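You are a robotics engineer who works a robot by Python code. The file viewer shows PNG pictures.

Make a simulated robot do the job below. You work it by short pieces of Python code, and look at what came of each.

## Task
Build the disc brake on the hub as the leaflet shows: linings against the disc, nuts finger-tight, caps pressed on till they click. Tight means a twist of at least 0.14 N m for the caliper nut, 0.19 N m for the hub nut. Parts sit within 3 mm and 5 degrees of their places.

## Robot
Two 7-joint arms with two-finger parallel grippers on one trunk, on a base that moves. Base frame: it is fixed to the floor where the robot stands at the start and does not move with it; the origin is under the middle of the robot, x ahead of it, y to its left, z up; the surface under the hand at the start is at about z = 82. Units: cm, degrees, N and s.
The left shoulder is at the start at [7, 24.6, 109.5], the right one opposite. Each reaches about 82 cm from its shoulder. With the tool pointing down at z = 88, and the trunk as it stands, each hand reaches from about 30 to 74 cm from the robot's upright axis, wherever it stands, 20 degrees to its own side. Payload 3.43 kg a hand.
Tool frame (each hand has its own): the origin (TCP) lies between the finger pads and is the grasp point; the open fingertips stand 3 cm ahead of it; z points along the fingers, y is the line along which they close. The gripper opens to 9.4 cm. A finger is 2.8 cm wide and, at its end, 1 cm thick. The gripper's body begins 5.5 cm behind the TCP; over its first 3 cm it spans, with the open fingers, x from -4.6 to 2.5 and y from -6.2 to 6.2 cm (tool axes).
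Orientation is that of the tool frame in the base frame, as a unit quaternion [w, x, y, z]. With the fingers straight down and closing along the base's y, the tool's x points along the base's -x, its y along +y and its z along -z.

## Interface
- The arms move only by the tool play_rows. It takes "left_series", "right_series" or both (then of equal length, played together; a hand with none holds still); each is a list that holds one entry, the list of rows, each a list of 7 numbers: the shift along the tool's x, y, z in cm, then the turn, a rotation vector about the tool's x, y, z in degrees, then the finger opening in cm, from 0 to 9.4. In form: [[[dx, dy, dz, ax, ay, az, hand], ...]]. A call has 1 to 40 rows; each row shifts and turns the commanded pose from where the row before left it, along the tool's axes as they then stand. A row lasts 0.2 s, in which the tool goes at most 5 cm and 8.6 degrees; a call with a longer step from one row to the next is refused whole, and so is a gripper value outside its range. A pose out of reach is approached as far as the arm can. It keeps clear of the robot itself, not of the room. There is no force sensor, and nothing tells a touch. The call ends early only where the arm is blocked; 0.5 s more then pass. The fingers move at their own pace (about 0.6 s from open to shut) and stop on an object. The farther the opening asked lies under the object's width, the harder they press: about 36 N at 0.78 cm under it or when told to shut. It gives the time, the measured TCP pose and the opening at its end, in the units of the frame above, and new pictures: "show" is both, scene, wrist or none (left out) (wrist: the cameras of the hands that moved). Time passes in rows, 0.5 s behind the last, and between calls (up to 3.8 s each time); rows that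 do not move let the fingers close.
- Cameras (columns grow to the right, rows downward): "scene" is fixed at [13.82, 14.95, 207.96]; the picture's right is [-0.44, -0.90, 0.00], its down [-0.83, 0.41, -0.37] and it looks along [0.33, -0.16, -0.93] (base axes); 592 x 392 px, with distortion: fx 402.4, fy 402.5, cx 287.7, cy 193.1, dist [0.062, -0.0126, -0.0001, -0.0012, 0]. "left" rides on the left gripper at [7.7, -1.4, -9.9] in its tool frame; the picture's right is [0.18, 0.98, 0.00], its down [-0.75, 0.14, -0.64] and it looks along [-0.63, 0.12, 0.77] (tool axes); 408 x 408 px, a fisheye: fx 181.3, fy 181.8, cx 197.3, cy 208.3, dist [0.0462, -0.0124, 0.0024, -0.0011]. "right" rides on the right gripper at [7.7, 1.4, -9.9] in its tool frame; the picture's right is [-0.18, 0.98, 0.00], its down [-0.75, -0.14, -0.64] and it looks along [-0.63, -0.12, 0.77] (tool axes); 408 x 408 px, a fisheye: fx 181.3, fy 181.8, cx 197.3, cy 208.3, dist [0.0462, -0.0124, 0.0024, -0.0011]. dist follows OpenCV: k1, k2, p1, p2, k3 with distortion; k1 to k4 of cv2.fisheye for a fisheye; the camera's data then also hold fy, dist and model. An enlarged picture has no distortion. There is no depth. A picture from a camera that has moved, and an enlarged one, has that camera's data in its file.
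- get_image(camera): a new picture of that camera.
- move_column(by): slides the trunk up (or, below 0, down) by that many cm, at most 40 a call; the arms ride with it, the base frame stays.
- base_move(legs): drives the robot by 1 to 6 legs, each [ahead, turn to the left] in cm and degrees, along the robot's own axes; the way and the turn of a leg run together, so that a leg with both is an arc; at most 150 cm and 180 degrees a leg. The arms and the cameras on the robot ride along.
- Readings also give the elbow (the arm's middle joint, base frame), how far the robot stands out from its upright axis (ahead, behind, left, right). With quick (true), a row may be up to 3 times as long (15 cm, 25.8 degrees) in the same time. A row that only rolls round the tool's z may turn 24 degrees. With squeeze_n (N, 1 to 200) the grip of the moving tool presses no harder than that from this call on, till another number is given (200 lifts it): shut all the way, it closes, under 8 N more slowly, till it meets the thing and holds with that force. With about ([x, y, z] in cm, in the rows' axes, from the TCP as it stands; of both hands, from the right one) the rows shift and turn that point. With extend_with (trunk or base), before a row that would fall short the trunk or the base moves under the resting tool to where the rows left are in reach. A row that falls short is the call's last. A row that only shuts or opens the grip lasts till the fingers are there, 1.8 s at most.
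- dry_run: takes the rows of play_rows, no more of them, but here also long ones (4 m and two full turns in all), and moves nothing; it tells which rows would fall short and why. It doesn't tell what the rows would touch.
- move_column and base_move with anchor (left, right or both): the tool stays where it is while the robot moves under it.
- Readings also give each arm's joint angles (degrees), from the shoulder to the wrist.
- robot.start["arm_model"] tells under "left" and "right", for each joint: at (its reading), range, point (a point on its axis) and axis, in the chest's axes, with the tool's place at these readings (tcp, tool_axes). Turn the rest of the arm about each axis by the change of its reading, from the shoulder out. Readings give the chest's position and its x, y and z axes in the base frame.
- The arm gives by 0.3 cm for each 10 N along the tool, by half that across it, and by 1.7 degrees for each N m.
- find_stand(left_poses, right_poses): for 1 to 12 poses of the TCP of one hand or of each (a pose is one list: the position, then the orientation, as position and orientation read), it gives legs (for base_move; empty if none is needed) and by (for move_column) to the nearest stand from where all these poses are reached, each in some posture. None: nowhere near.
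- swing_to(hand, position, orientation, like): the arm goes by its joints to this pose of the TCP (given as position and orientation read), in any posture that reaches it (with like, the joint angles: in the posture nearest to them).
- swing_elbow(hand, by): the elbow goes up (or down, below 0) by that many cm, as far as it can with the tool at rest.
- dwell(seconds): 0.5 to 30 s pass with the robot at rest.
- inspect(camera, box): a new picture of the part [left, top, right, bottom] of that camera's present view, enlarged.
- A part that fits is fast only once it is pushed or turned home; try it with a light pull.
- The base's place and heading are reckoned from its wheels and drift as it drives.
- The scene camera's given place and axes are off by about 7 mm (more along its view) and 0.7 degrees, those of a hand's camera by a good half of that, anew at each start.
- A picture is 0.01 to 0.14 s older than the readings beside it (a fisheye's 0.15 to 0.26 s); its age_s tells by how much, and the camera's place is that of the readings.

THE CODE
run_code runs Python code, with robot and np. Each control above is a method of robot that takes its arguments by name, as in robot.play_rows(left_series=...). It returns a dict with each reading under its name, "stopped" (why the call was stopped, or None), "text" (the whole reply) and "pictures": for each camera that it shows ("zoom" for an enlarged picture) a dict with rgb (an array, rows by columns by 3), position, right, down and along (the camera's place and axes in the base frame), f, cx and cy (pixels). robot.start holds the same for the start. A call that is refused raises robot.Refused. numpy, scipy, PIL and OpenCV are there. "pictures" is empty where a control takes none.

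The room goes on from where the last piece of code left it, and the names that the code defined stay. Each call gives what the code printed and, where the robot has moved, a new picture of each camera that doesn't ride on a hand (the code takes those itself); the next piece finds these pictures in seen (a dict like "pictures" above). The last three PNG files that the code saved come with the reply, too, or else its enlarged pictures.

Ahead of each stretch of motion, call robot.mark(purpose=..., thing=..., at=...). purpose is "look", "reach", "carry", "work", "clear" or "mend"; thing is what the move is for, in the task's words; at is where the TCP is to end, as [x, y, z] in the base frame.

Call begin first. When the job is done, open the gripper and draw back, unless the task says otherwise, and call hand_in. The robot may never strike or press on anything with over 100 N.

Request:
begin()

```text
The code runs in /workdir/runs/start0.
clock: 0.0
left_position: [52.39, 3.73, 114.92]
left_orientation: [0.0, -0.001, 1.0, 0.001]
left_finger_gap: 9.39
left_joint angles: [149.8, -4.0, 33.5, 66.0, 19.6, -104.4, 65.0]
left_elbow: [23.9, 21.04, 133.14]
right_position: [35.95, -22.58, 119.91]
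right_orientation: [0.0, -0.001, 1.0, -0.001]
right_finger_gap: 9.38
right_joint angles: [169.6, 48.8, 49.5, 108.9, 6.5, -128.0, 92.9]
right_elbow: [12.91, -44.66, 129.48]
trunk travel left (down, up): [-67.5, 16.5]
robot x, y, heading: [0.02, 0.19, -0.3]
stands out: [58.2, 27.2, 30.9, 52.9]
chest position: [-0.01, -0.02, 109.43]
chest axes: [[1.0, 0.0, -0.0001], [0.0, 1.0, 0.0001], [0.0001, -0.0001, 1.0]]
at 0 s; pictures: scene
```

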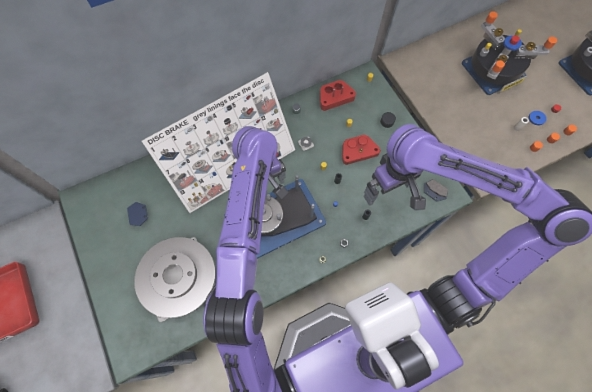

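```python
import numpy as np, json
from PIL import Image
print(robot.start.keys())
print({k:v for k,v in robot.start.items() if k not in ('pictures','text')})
def save(p,name,scale=1):
    im=Image.fromarray(p['rgb'].astype(np.uint8))
    if scale!=1: im=im.resize((int(im.width*scale),int(im.height*scale)),Image.LANCZOS)
    im.save(name)
r=robot.inspect(camera='scene',box=[135,65,305,215]); print(r['text']); z=r['pictures']['zoom']; print({k:(v if k!='rgb' else v.shape) for k,v in z.items()}); save(z,'a.png')
L=robot.get_image(camera='left'); print(L['text']); print({k:(v if k!='rgb' else v.shape) for k,v in L['pictures']['left'].items()}); save(L['pictures']['left'],'l.png',2)
R=robot.get_image(camera='right'); save(R['pictures']['right'],'r.png',2)
```

```text
dict_keys(['stopped', 'text', 'clock', 'left_position', 'left_orientation', 'left_finger_gap', 'left_joint angles', 'left_elbow', 'right_position', 'right_orientation', 'right_finger_gap', 'right_joint angles', 'right_elbow', 'trunk travel left (down, up)', 'robot x, y, heading', 'stands out', 'chest position', 'chest axes', 'pictures', 'arm_model'])
{'stopped': None, 'clock': 0.0, 'left_position': [52.39, 3.73, 114.92], 'left_orientation': [0.0, -0.001, 1.0, 0.001], 'left_finger_gap': 9.39, 'left_joint angles': [149.8, -4.0, 33.5, 66.0, 19.6, -104.4, 65.0], 'left_elbow': [23.9, 21.04, 133.14], 'right_position': [35.95, -22.58, 119.91], 'right_orientation': [0.0, -0.001, 1.0, -0.001], 'right_finger_gap': 9.38, 'right_joint angles': [169.6, 48.8, 49.5, 108.9, 6.5, -128.0, 92.9], 'right_elbow': [12.91, -44.66, 129.48], 'trunk travel left (down, up)': [-67.5, 16.5], 'robot x, y, heading': [0.02, 0.19, -0.3], 'stands out': [58.2, 27.2, 30.9, 52.9], 'chest position': [-0.01, -0.02, 109.43], 'chest axes': [[1.0, 0.0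, -0.0001], [0.0, 1.0, 0.0001], [0.0001, -0.0001, 1.0]], 'arm_model': {'left': {'at': [149.76, -4.05, 33.52, 65.97, 19.64, -104.42, 65.03], 'range': [[-66.0, 170.0], [-23.0, 147.0], [-147.0, 147.0], [2.0, 144.0], [-164.0, 164.0], [-164.0, 164.0], [-172.0, 172.0]], 'point': [[6.99, 17.72, 0.01], [6.99, 24.64, 0.0], [11.35, 24.03, 7.49], [23.61, 20.97, 23.61], [33.16, 15.75, 25.82], [52.37, 3.65, 24.38], [52.37, 3.65, 18.88]], 'axis': [[0.0, -1.0, 0.0001], [-0.864, 0.0001, 0.5036], [-0.5023, 0.0705, -0.8618], [0.5068, 0.8316, -0.2274], [-0.8445, 0.5319, 0.0631], [-0.7852, -0.3655, 0.4999], [-0.0004, 0.0001, 1.0]], 'slides': [False, False, False, False, False, False, False], 'tcp': [52.38, 3.65, 5.38], 'tool_axes': [[-1.0, 0.0001, -0.0004], [0.0001, 1.0, -0.0001], [0.0004, -0.0001, -1.0]]}, 'right': {'at': [169.6, 48.8, 49.54, 108.87, 6.53, -128.02, 92.93], 'range': [[-66.0, 170.0], [-23.0, 147.0], [-147.0, 147.0], [2.0, 144.0], [-164.0, 164.0], [-164.0, 164.0], [-172.0, 172.0]], 'point': [[6.99, -17.69, 0.01], [6.99, -24.61, 0.01], [8.02, -31.15, 5.64], [12.63, -44.91, 20.09], [20.77, -38.86, 24.62], [35.86, -22.54, 29.45], [35.86, -22.54, 23.95]], 'axis': [[0.0, -1.0, 0.0001], [0.9836, 0.0, -0.1804], [0.1188, -0.7523, 0.648], [-0.6603, 0.4275, 0.6174], [0.6633, 0.7176, 0.2125], [0.8652, 0.0453, -0.4995], [0.0008, 0.0005, -1.0]], 'slides': [False, False, False, False, False, False, False], 'tcp': [35.87, -22.53, 10.45], 'tool_axes': [[-1.0, -0.0009, -0.0008], [-0.0009, 1.0, 0.0005], [0.0008, 0.0005, -1.0]]}}}
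2.63 times; it has an f, cx and cy of its own
{'position': array([ 13.82,  14.95, 207.96]), 'right': array([-0.4433, -0.8964,  0.    ]), 'down': array([-0.834 ,  0.4124, -0.3665]), 'along': array([ 0.3286, -0.1625, -0.9304]), 'f': 1059.1, 'cx': 472.1, 'cy': 334.8, 'age_s': 0.03, 'rgb': (393, 592, 3)}
taken
{'position': array([ 44.63,   2.1 , 124.75]), 'right': array([-0.1831,  0.9831,  0.    ]), 'down': array([0.754 , 0.1405, 0.6416]), 'along': array([ 0.6308,  0.1175, -0.767 ]), 'f': 181.3, 'cx': 197.3, 'cy': 208.3, 'fy': 181.8, 'dist': array([ 0.0462, -0.0124,  0.0024, -0.0011]), 'model': 'fisheye', 'age_s': 0.195, 'rgb': (408, 408, 3)}
at 0 s; pictures: a.png, l.png, r.png
```

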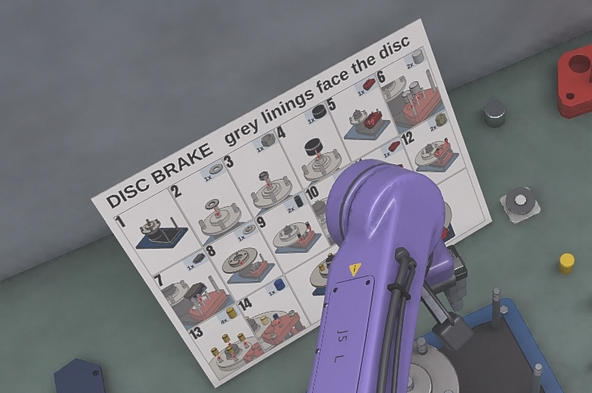

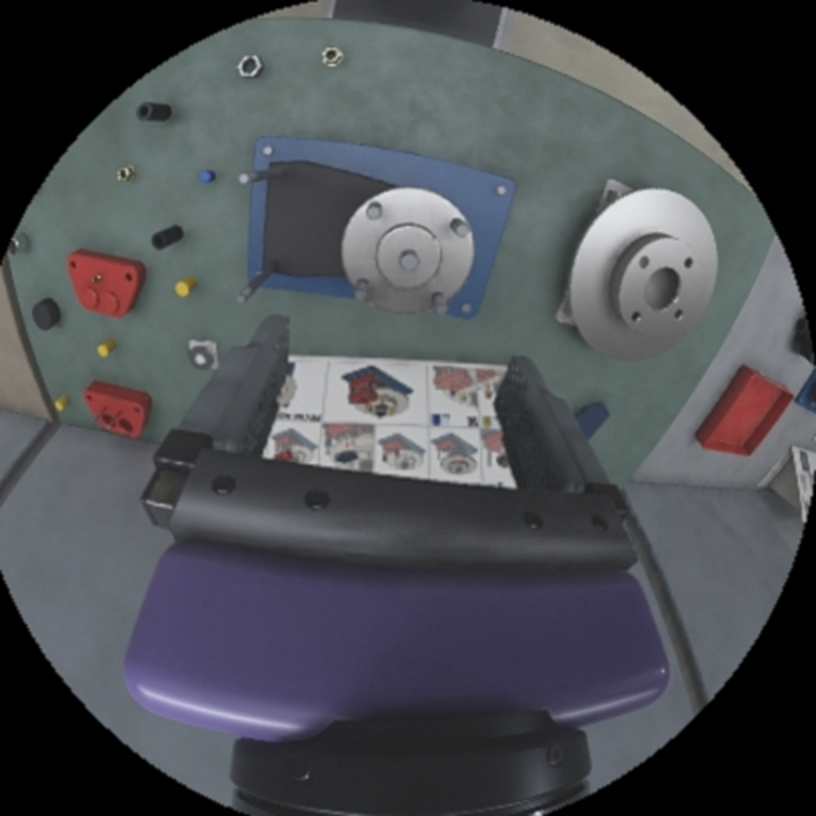

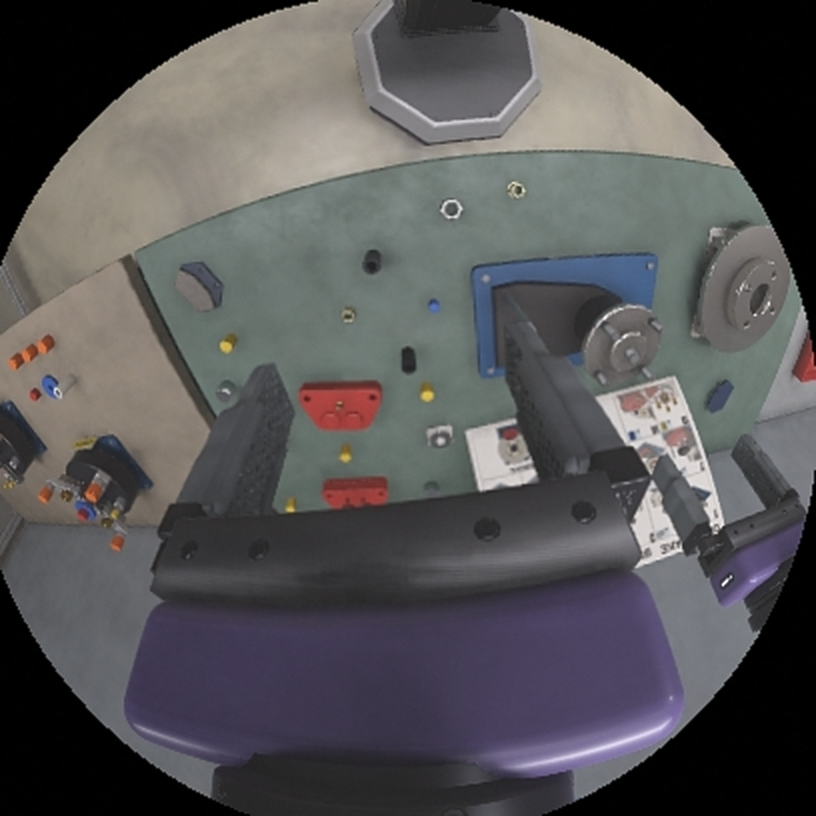

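```python
def zoom(cam,box,name,scale=1):
    r=robot.inspect(camera=cam,box=list(box)); z=r['pictures']['zoom']; save(z,name,scale); return z
zoom('scene',[138,110,208,180],'a.png',2)
zoom('scene',[190,85,260,155],'b.png',2)
zoom('scene',[230,68,300,138],'c.png',2)
```

```text
at 0 s; pictures: a.png, b.png, c.png
```

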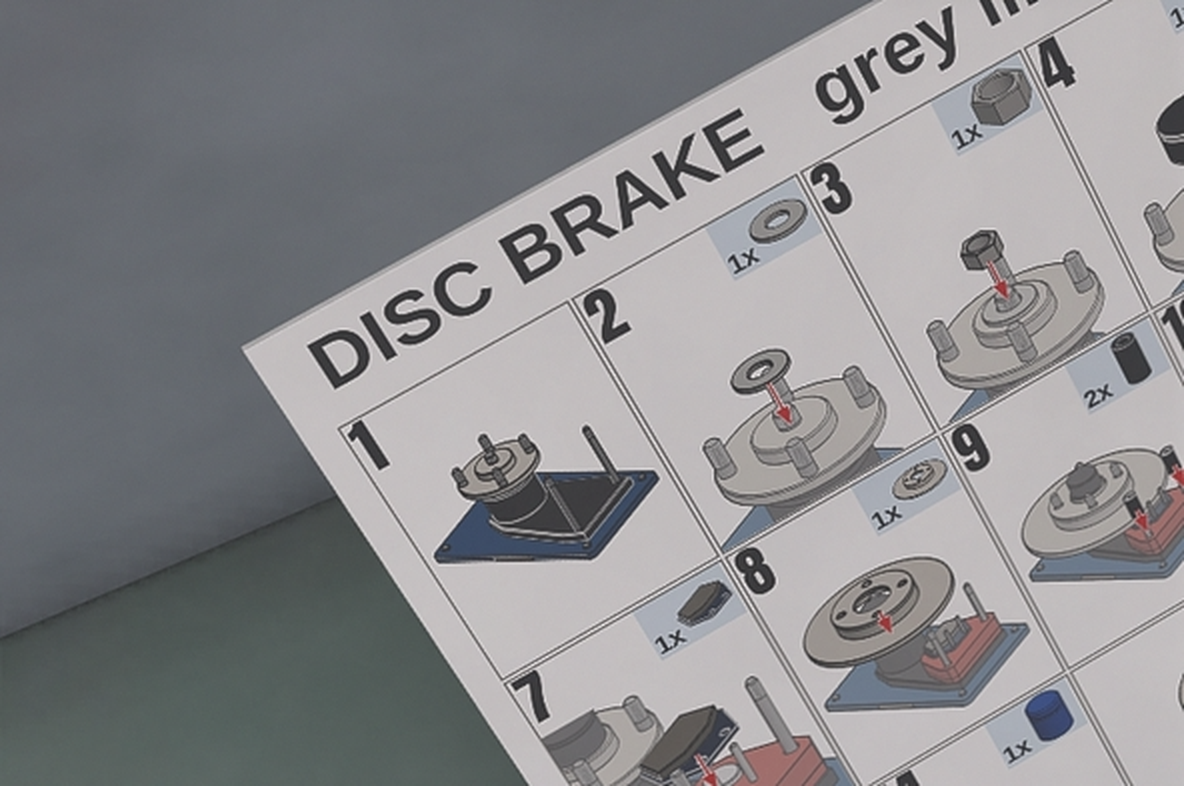

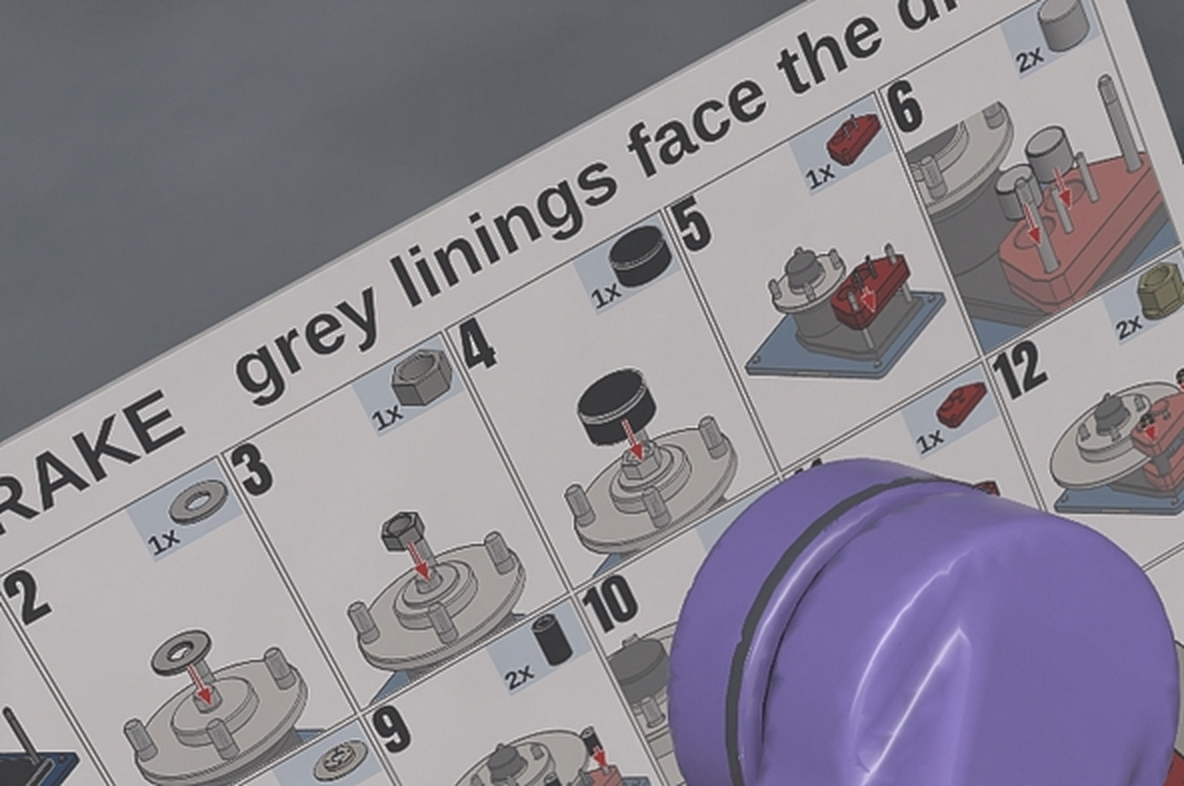

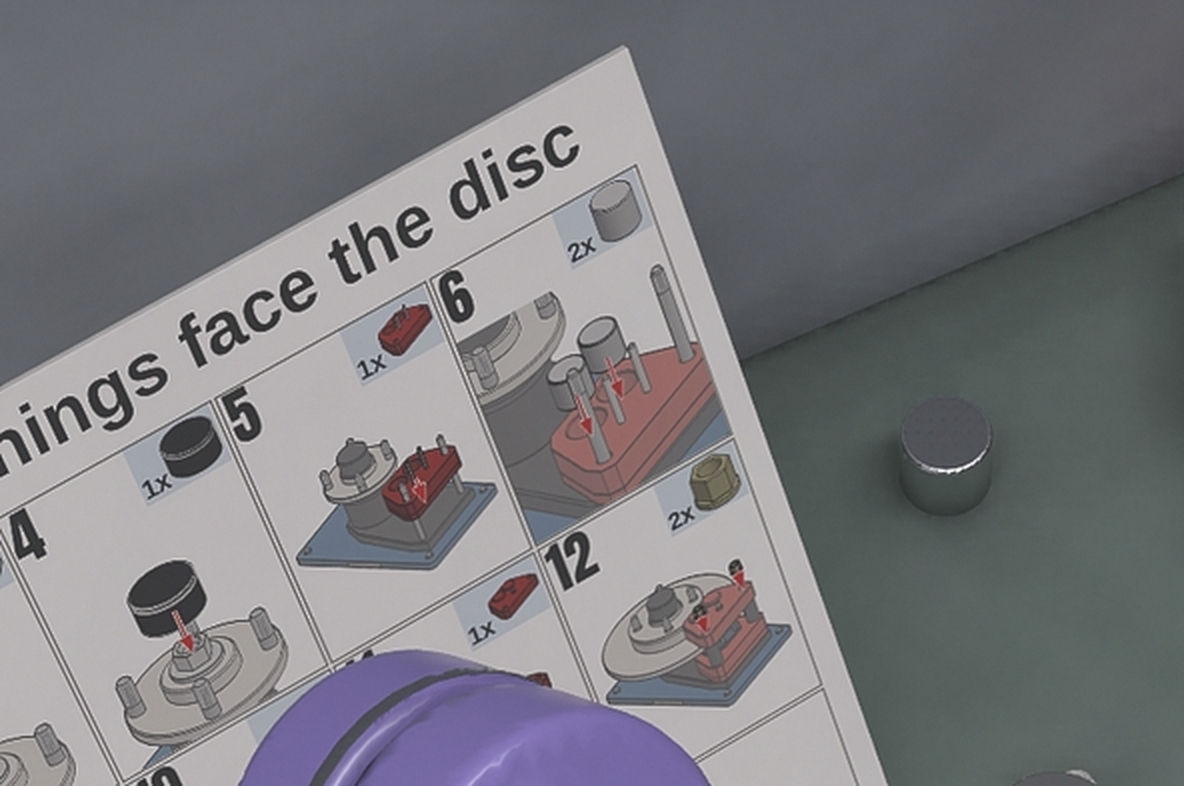

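```python
zoom('scene',[160,150,235,215],'a.png',2)
zoom('left',[125,170,270,255],'b.png',2)
zoom('right',[225,180,370,295],'c.png',2)
```

```text
at 0 s; pictures: a.png, b.png, c.png
```

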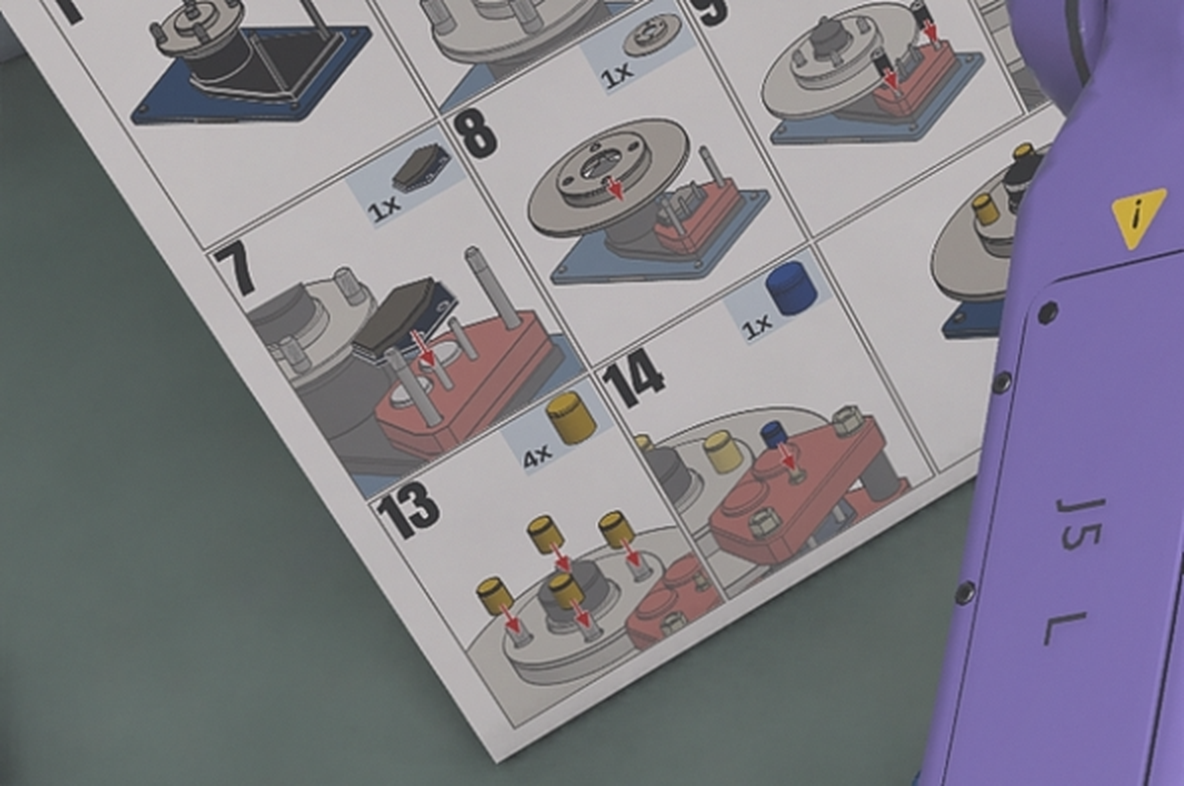

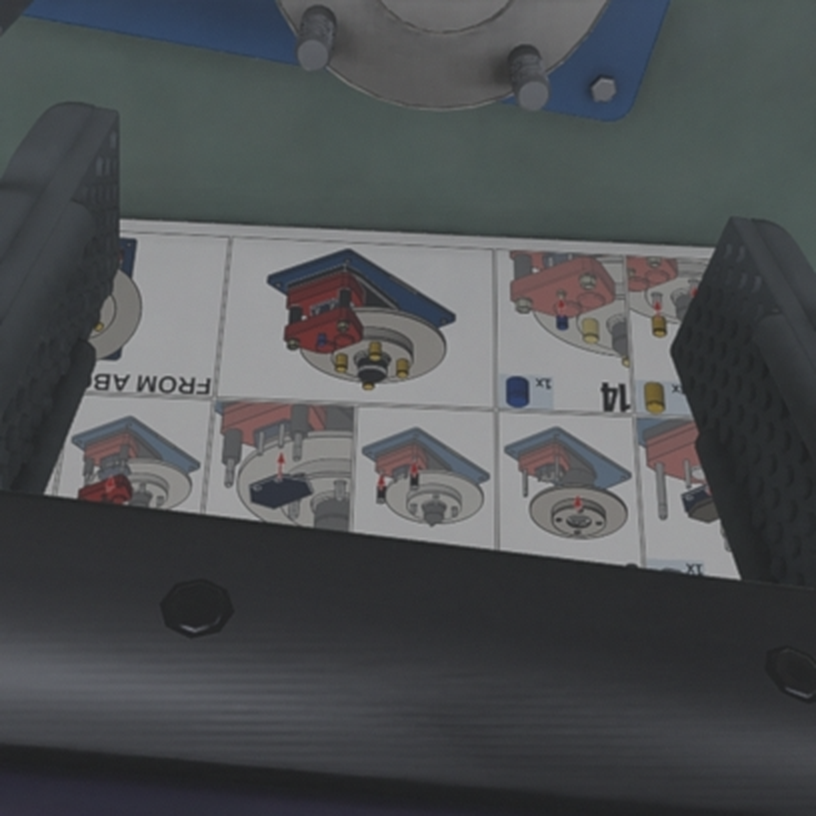

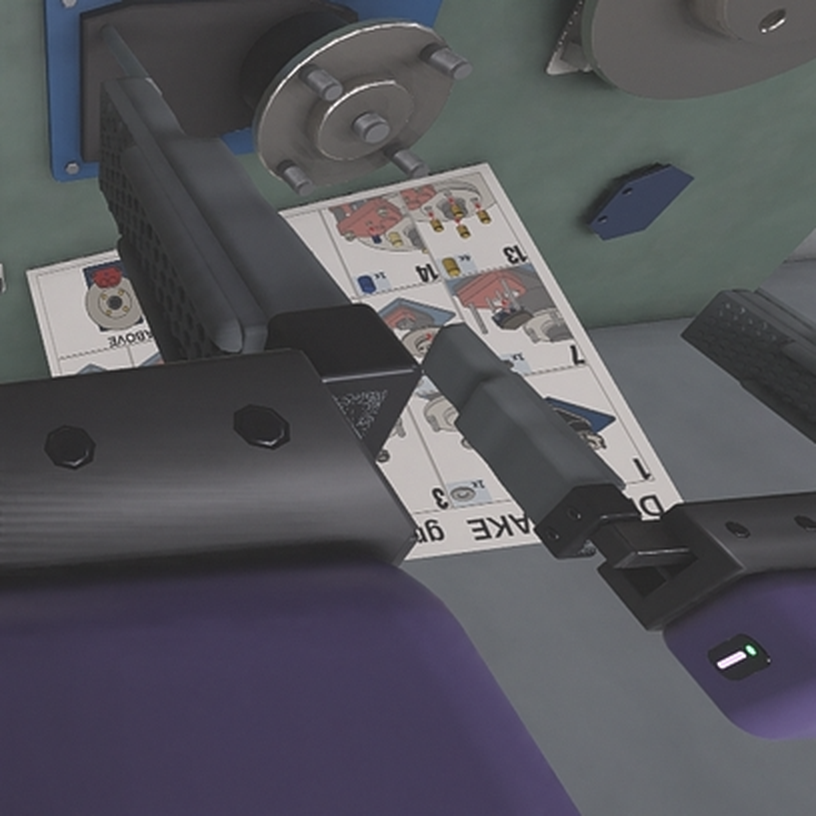

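```python
zoom('scene',[280,65,405,148],'a.png',2)
zoom('scene',[290,130,400,225],'b.png',2)
zoom('scene',[235,175,385,275],'c.png',2)
```

```text
at 0 s; pictures: a.png, b.png, c.png
```

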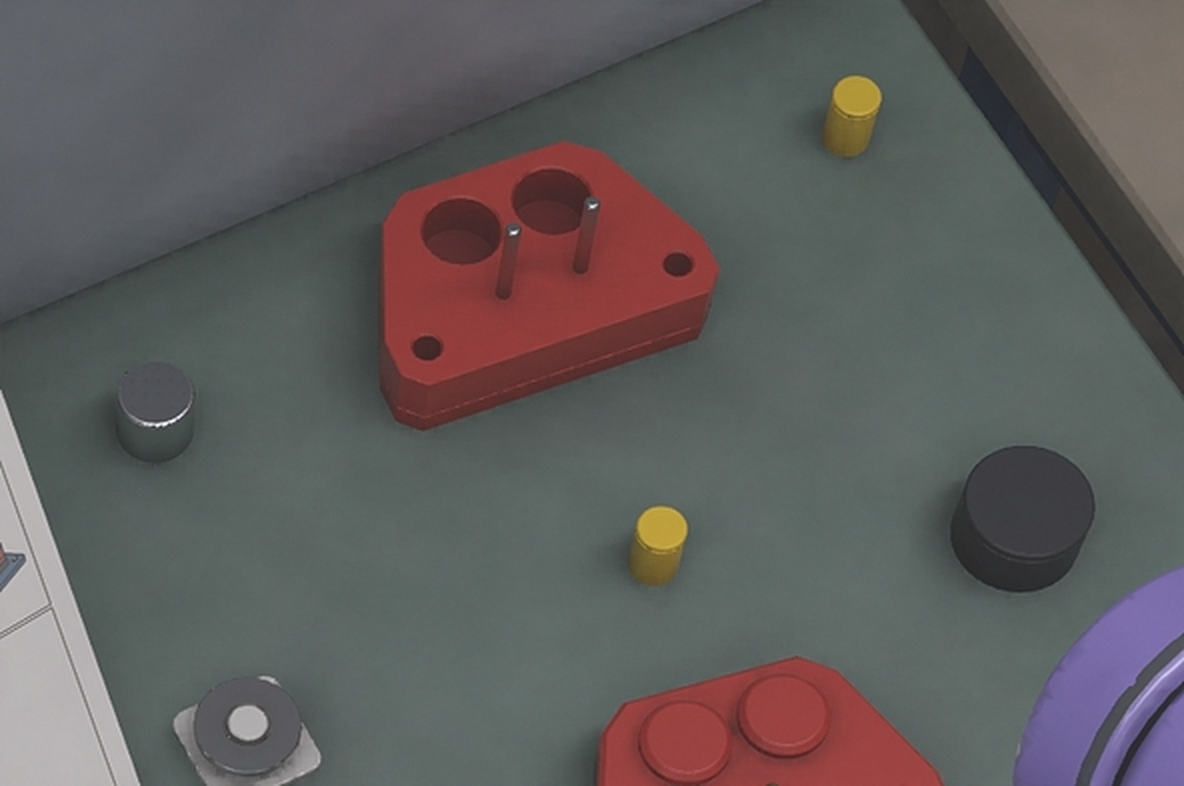

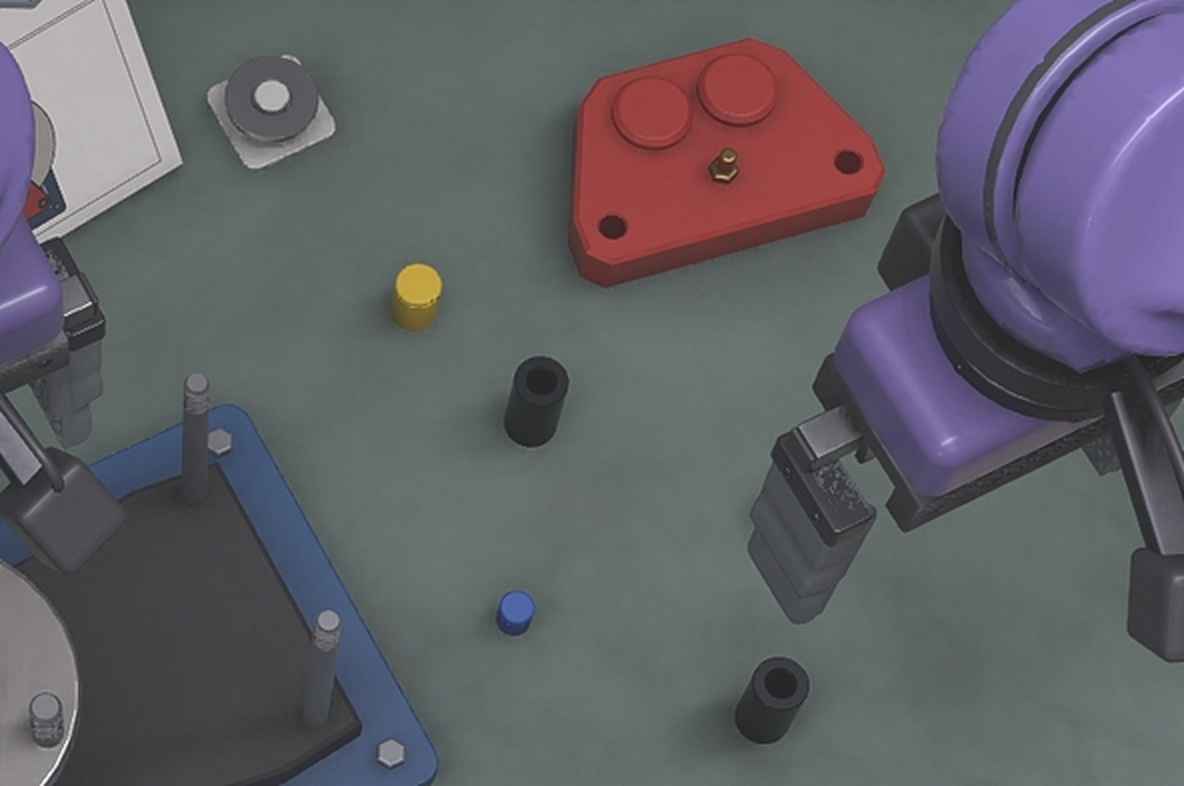

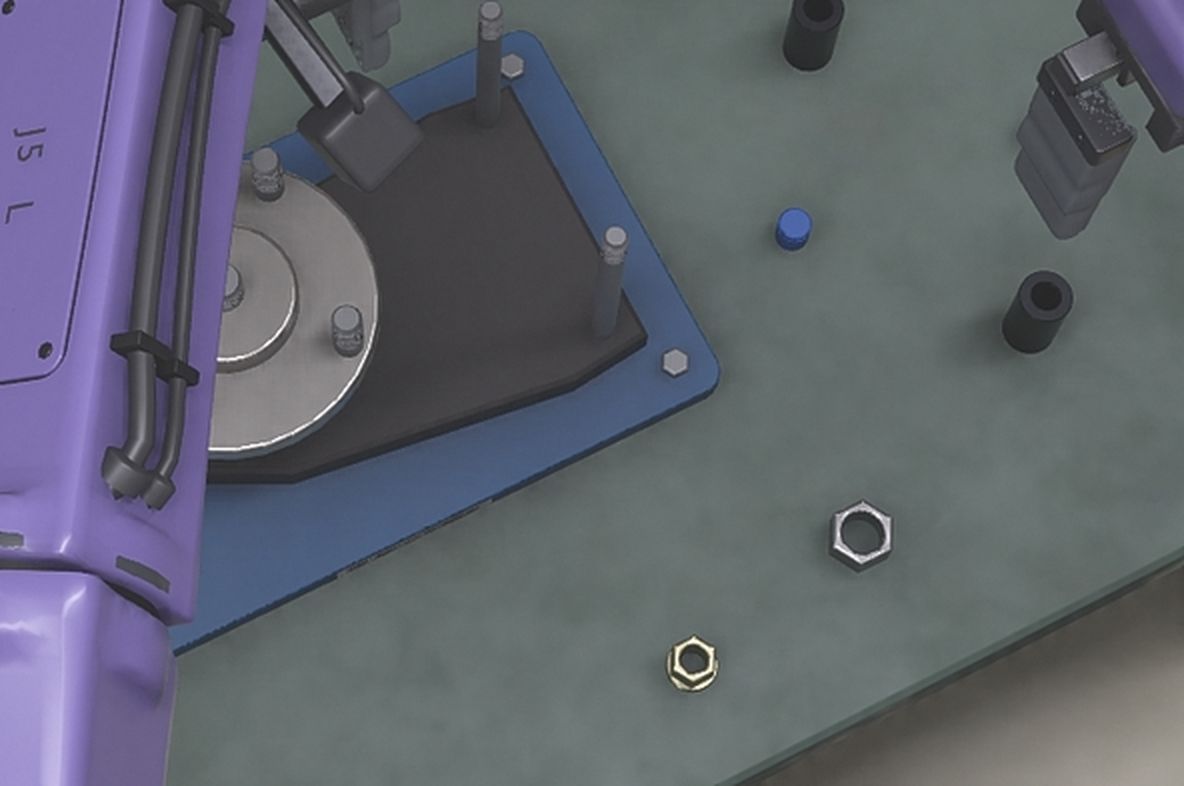

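```python
zoom('right',[75,110,195,230],'a.png',1.3)
zoom('right',[145,160,245,260],'b.png',1.3)
zoom('right',[160,80,280,200],'c.png',1.3)
```

```text
at 0 s; pictures: a.png, b.png, c.png
```

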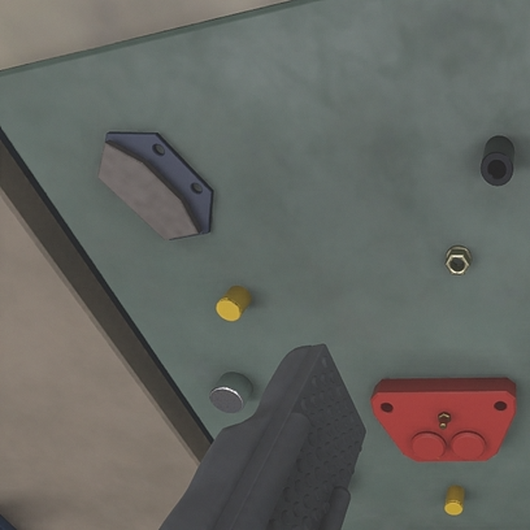

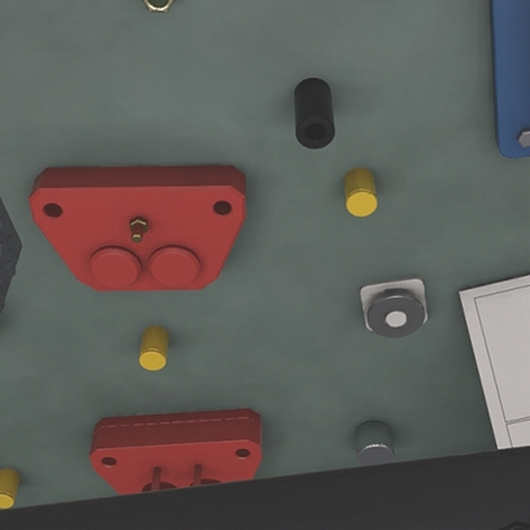

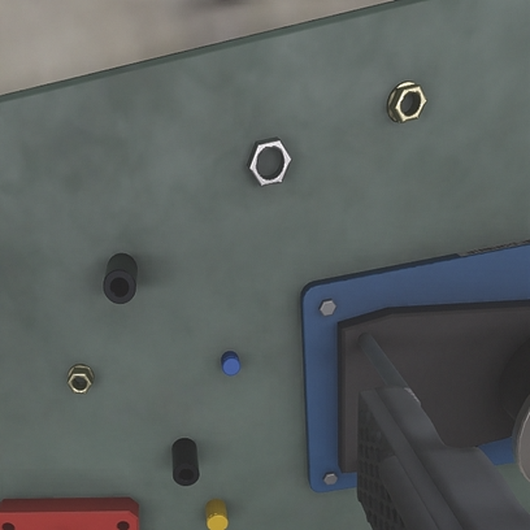

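```python
zoom('left',[115,45,265,195],'a.png',1.3)
zoom('left',[265,80,375,190],'b.png',1.3)
zoom('scene',[110,190,260,330],'c.png',2)
```

```text
at 0 s; pictures: a.png, b.png, c.png
```

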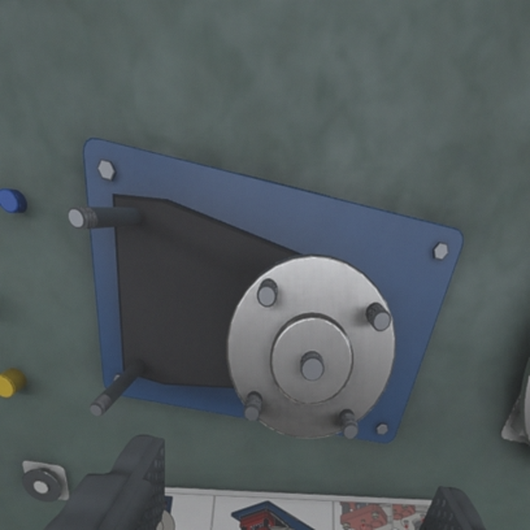

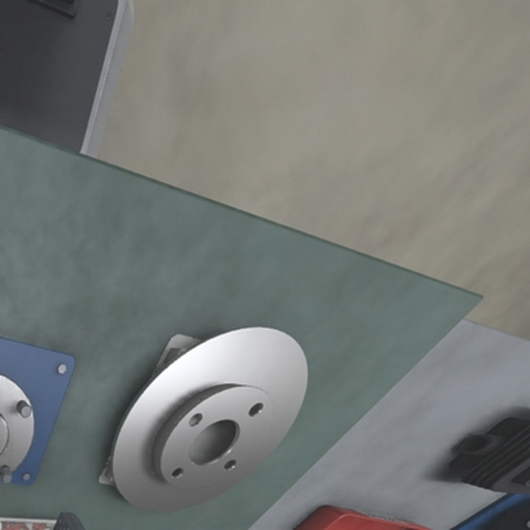

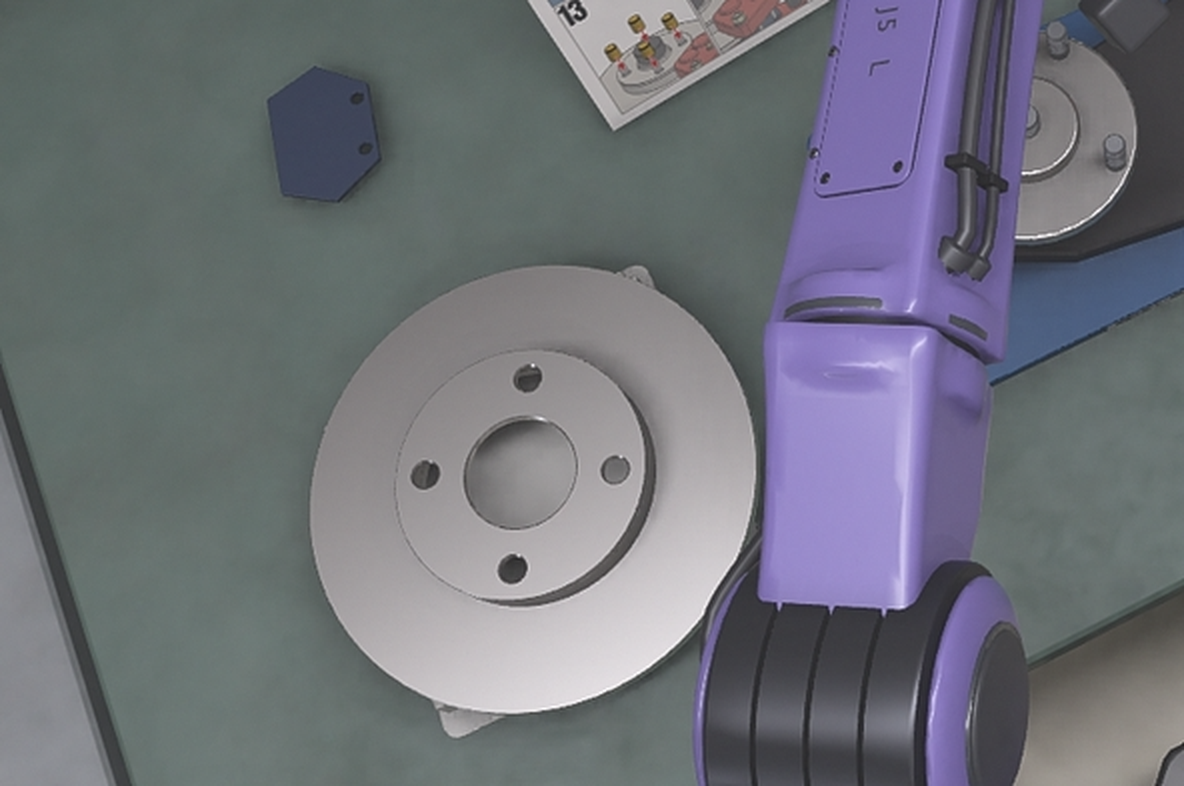

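```python
import cv2, pickle
from scipy.spatial.transform import Rotation as Ro
from scipy.optimize import least_squares
from PIL import ImageDraw
np.set_printoptions(precision=3,suppress=True,linewidth=160)
S0=robot.start['pictures']['scene']; print({k:(v if k!='rgb' else v.shape) for k,v in S0.items()})
def camray(p,u,v):
    fy=p.get('fy',p['f'])
    x=(u-p['cx'])/p['f']; y=(v-p['cy'])/fy
    m=p.get('model')
    if m=='fisheye':
        k=p['dist']; td=np.hypot(x,y); t=td
        for _ in range(20):
            t=t-(t*(1+k[0]*t**2+k[1]*t**4+k[2]*t**6+k[3]*t**8)-td)/(1+3*k[0]*t**2+5*k[1]*t**4+7*k[2]*t**6+9*k[3]*t**8)
        s=np.sin(t)/max(td,1e-9); return np.array([x*s,y*s,np.cos(t)])
    if 'dist' in p and p['dist'] is not None:
        q=cv2.undistortPoints(np.array([[[x,y]]],float),np.eye(3),np.array(p['dist'],float))[0,0]; x,y=q
    d=np.array([x,y,1.]); return d/np.linalg.norm(d)
def camR(p):
    M=np.c_[p['right'],p['down'],p['along']]; U,_,V=np.linalg.svd(M); return U@V
def ray(p,u,v): return np.array(p['position'],float), camR(p)@camray(p,u,v)
def onz(p,u,v,z):
    o,d=ray(p,u,v); return o+d*(z-o[2])/d[2]
def tri(rays):
    A=np.zeros((3,3)); b=np.zeros(3)
    for o,d in rays:
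        P=np.eye(3)-np.outer(d,d); A+=P; b+=P@o
    X=np.linalg.solve(A,b); return X,[float(np.linalg.norm(np.cross(X-o,d))) for o,d in rays]
def proj(p,X):
    X=np.atleast_2d(X); c=(X-p['position'])@camR(p); fy=p.get('fy',p['f'])
    if p.get('model')=='fisheye':
        k=p['dist']; r=np.hypot(c[:,0],c[:,1]); t=np.arctan2(r,c[:,2]); td=t*(1+k[0]*t**2+k[1]*t**4+k[2]*t**6+k[3]*t**8)
        return np.c_[p['cx']+p['f']*td*c[:,0]/np.maximum(r,1e-9),p['cy']+fy*td*c[:,1]/np.maximum(r,1e-9)]
    x=c[:,0]/c[:,2]; y=c[:,1]/c[:,2]
    if 'dist' in p and p['dist'] is not None:
        k1,k2,p1,p2,k3=p['dist']; r2=x*x+y*y; s=1+k1*r2+k2*r2**2+k3*r2**3
        x,y=x*s+2*p1*x*y+p2*(r2+2*x*x), y*s+p1*(r2+2*y*y)+2*p2*x*y
    return np.c_[p['cx']+p['f']*x,p['cy']+fy*y]
L0=L['pictures']['left']; R0=R['pictures']['right']
pts={'hubnut':((344.5,243),(250,66),(451,209)),'nut1':((322.5,259),(332,56),(516,190)),'blue':((335.7,203.5),(206,176),(433,306)),
'washer':((306,142),(201,358),(439,438)),'yel3':((324,164.5),(183,289),(427,395)),'spindle':(None,(408,261),(631,355)),'nut2':(None,(125,173),(348,315))}
for k,(s,l,r) in pts.items():
    rs=[ray(L0,l[0]/2-.25,l[1]/2-.25),ray(R0,r[0]/2-.25,r[1]/2-.25)]
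    X,e=tri(rs); print(k,X,np.round(e,2), None if s is None else (onz(S0,*s,X[2])))
for k,s in {'disc':(172,274),'padL':(138,214),'padR':(435,190),'cal_lo':(337,94),'cal_up':(360,148),'dust':(388,119),'pist1':(297,109),'yel1':(370.5,76),'yel2':(349.5,122),'sp1':(338.5,178),'sp2':(366.5,215)}.items():
    print(k,onz(S0,*s,84))
```

```text
{'position': array([ 13.82,  14.95, 207.96]), 'right': array([-0.443, -0.896,  0.   ]), 'down': array([-0.834,  0.412, -0.366]), 'along': array([ 0.329, -0.163, -0.93 ]), 'f': 402.4, 'cx': 287.7, 'cy': 193.1, 'fy': 402.5, 'dist': array([ 0.062, -0.013, -0.   , -0.001,  0.   ]), 'model': 'radial', 'age_s': 0.03, 'rgb': (392, 592, 3)}
hubnut [ 35.51  -15.241  81.744] [0.09 0.09] [ 34.888 -15.807  81.744]
nut1 [33.974 -6.519 81.378] [0.03 0.03] [33.503 -7.099 81.378]
blue [ 48.472 -19.373  82.002] [0.12 0.12] [ 47.884 -19.721  82.002]
washer [ 73.749 -21.41   82.163] [0.03 0.03] [ 72.766 -21.417  82.163]
yel3 [ 62.57  -22.259  83.604] [0.09 0.09] [ 61.647 -22.534  83.604]
spindle [52.708  4.691 94.443] [0.01 0.01] None
nut2 [ 47.619 -31.438  81.873] [0.18 0.18] None
disc [49.474 36.608 84.   ]
padL [72.449 39.633 84.   ]
padR [ 37.038 -50.743  84.   ]
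cal_lo [ 84.446 -40.06   84.   ]
cal_up [ 61.528 -36.522  84.   ]
dust [ 67.141 -51.158  84.   ]
pist1 [ 85.249 -24.114  84.   ]
yel1 [ 85.81  -54.942  84.   ]
yel2 [ 72.166 -38.369  84.   ]
sp1 [ 54.916 -24.407  84.   ]
sp2 [ 39.468 -26.18   84.   ]
at 0 s; pictures: none, as the robot has not moved
```

```python
for uv in [(113,384),(250,319),(350,267),(472,201)]: print('edge',onz(S0,*uv,81.5))
for uv in [(59,194),(378,60)]: print('back',onz(S0,*uv,81.5))
for uv in [(135,250),(450,153),(700,163)]: print('edgeR',onz(R0,uv[0]/2,uv[1]/2,81.5))
zoom('right',[140,0,300,100],'a.png',2)
zoom('scene',[250,200,500,392],'b.png',2)
zoom('scene',[0,0,592,392],'c.png',2)
```

```text
edge [28.746 61.901 81.5  ]
edge [27.211 20.884 81.5  ]
edge [ 27.444 -13.626  81.5  ]
edge [ 28.855 -60.684  81.5  ]
back [91.727 60.834 81.5  ]
back [ 92.358 -62.646  81.5  ]
edgeR [ 29.105 -60.674  81.5  ]
edgeR [ 28.551 -14.35   81.5  ]
edgeR [29.202 23.557 81.5  ]
at 0 s; pictures: a.png, b.png, c.png
```

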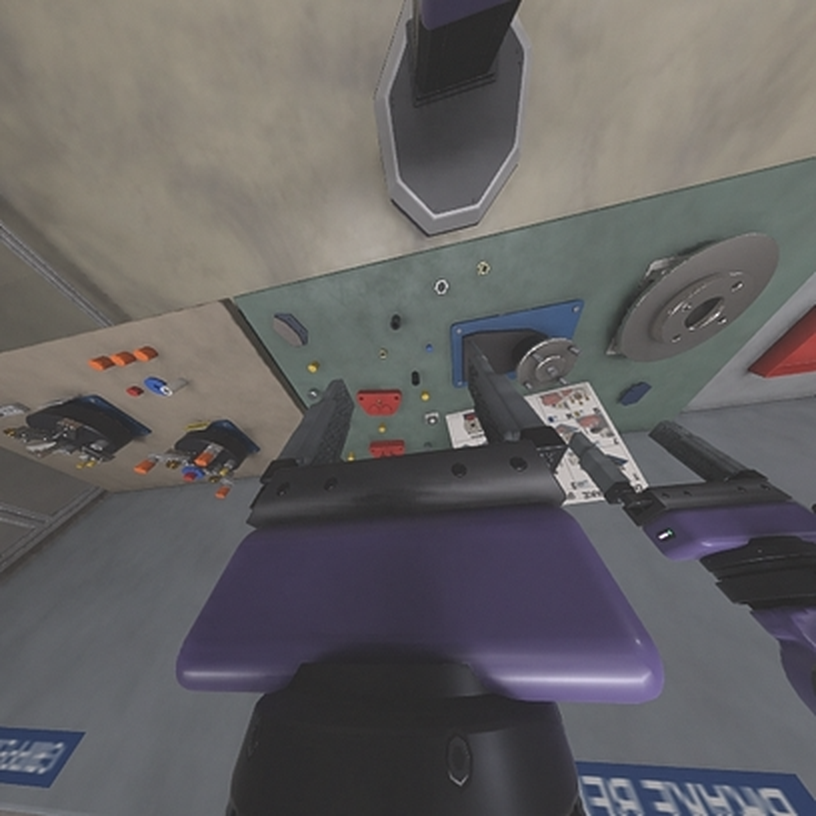

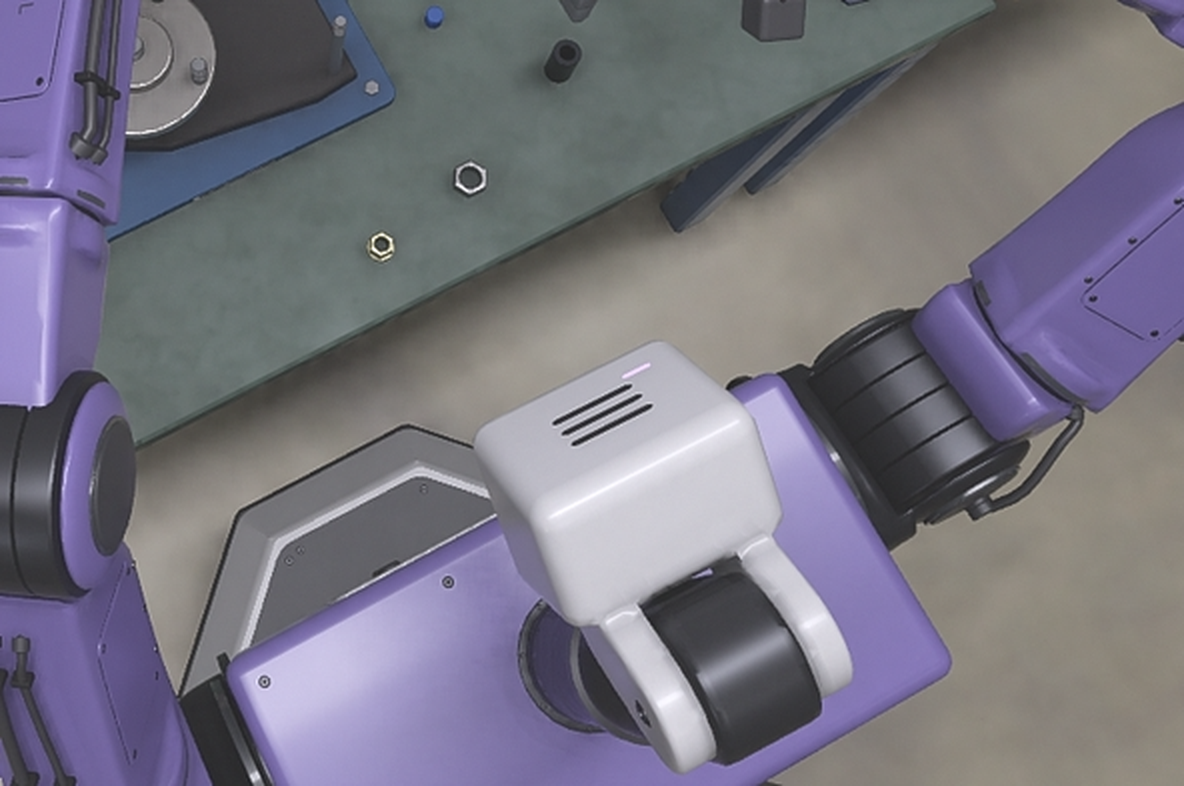

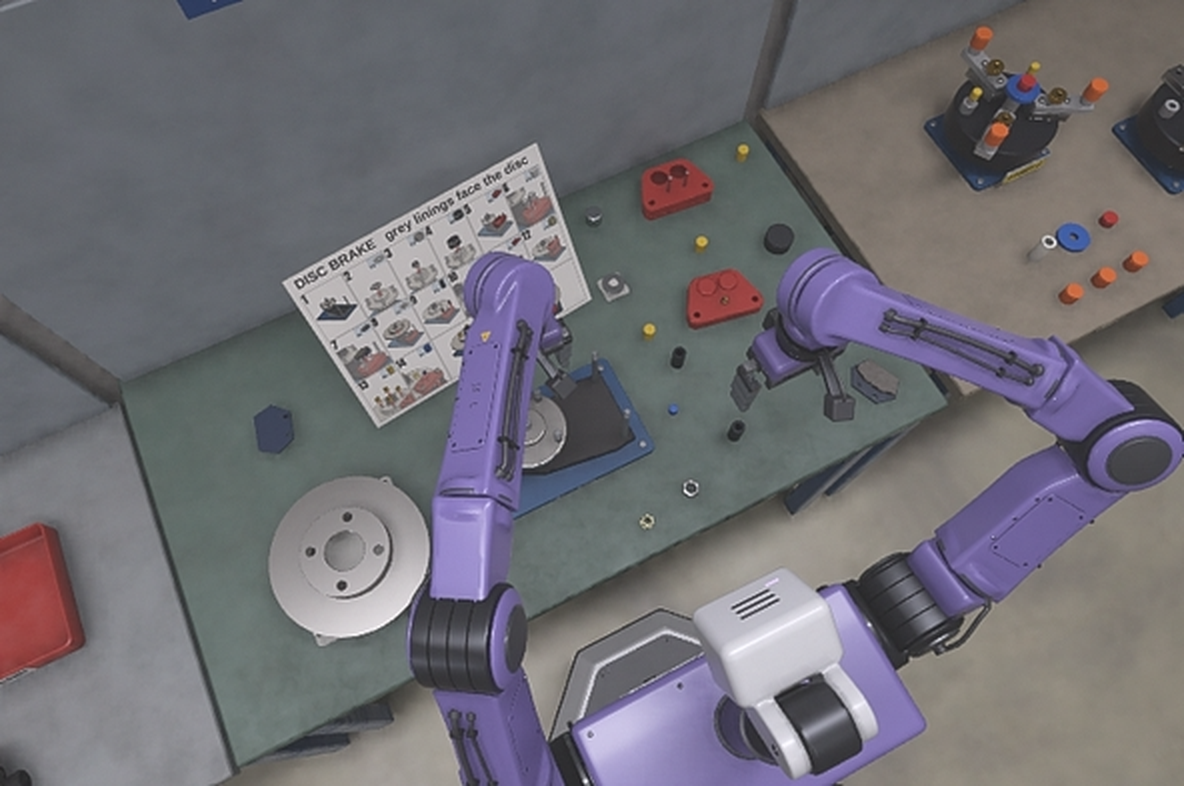

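```python
z=zoom('right',[175,0,275,80],'a.png',2)
z=zoom('left',[150,0,260,40],'b.png',2)
AM=robot.start['arm_model']
def fk(side,q,full=False):
    m=AM[side]; R=np.eye(3); t=np.zeros(3); P=[];A=[]
    for i in range(7):
        a=np.array(m['axis'][i]); a=a/np.linalg.norm(a); p=np.array(m['point'][i])
        P.append(R@p+t); A.append(R@a)
        Ri=Ro.from_rotvec(a*np.radians(q[i]-m['at'][i])).as_matrix()
        t=t+R@(p-Ri@p); R=R@Ri
    T=R@np.array(m['tcp'])+t; Rt=R@np.array(m['tool_axes']).T
    return (T,Rt,np.array(P),np.array(A)) if full else (T,Rt)
for s in ('left','right'):
    T,Rt,P,A=fk(s,[0,0,0,0,0,0,0],True); print(s,T,'\n',Rt,'\n',P,'\n',A)
def Rdown(yaw=0,tilt=0,tdir=None):
    # yaw: heading of the tool's -x (away from the camera side); tilt: fingers lean toward tdir (default: heading)
    R=Ro.from_euler('z',yaw,degrees=True).as_matrix()@np.diag([-1.,1,-1])
    if tilt:
        a=np.radians(yaw if tdir is None else tdir); ax=np.array([np.sin(a),-np.cos(a),0])
        R=Ro.from_rotvec(ax*np.radians(tilt)).as_matrix()@R
    return R
def quat(R):
    q=Ro.from_matrix(R).as_quat(); return [float(q[3]),float(q[0]),float(q[1]),float(q[2])]
def q2R(q): return Ro.from_quat([q[1],q[2],q[3],q[0]]).as_matrix()
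def pose7(p,R): return [float(x) for x in p]+quat(R)
print(Rdown(0,30))
for name,ps in {'far':[(86,-55,84),(84.5,-40,84),(85.5,-24,84),(52.7,4.7,95)],'mid':[(73.7,-21.4,84),(52.7,4.7,95),(35.5,-15,84)]}.items():
    try:
        r=robot.find_stand(right_poses=[pose7(p,Rdown(0)) for p in ps]); print(name,r['text'])
    except Exception as e: print(e)
```

```text
left [  7.002  24.641 -81.387] 
 [[-1. -0.  0.]
 [-0.  1. -0.]
 [-0. -0. -1.]] 
 [[  6.99   17.72    0.01 ]
 [  6.985  24.64    0.017]
 [  6.991  24.642  -8.671]
 [  4.026  24.644 -28.937]
 [  6.996  24.641 -39.638]
 [  6.995  24.642 -62.387]
 [  6.995  24.64  -67.887]] 
 [[ 0.    -1.     0.   ]
 [ 1.     0.     0.   ]
 [-0.     0.     1.   ]
 [-0.     1.    -0.   ]
 [-0.     0.     1.   ]
 [ 0.    -0.866  0.5  ]
 [-0.     0.     1.   ]]
right [  7.014 -24.611 -81.391] 
 [[-1.  0.  0.]
 [ 0.  1. -0.]
 [-0. -0. -1.]] 
 [[  6.99  -17.69    0.01 ]
 [  6.99  -24.61    0.011]
 [  6.993 -24.613  -8.679]
 [  4.031 -24.619 -28.943]
 [  7.005 -24.612 -39.645]
 [  7.011 -24.618 -62.391]
 [  7.011 -24.614 -67.891]] 
 [[ 0.    -1.     0.   ]
 [-1.     0.    -0.   ]
 [ 0.    -0.    -1.   ]
 [ 0.     1.    -0.   ]
 [ 0.    -0.    -1.   ]
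 [ 0.    -0.866 -0.5  ]
 [ 0.    -0.    -1.   ]]
[[-0.866  0.     0.5  ]
 [ 0.     1.     0.   ]
 [-0.5    0.    -0.866]]
far legs: [[0.0, -26.6], [33.54, 0.0], [0.0, 26.6]]
by: 0.0
mid legs: [[0.0, -45.0], [21.21, 0.0], [0.0, 60.0]]
by: 10.0
at 0 s; pictures: scene, a.png, b.png
```

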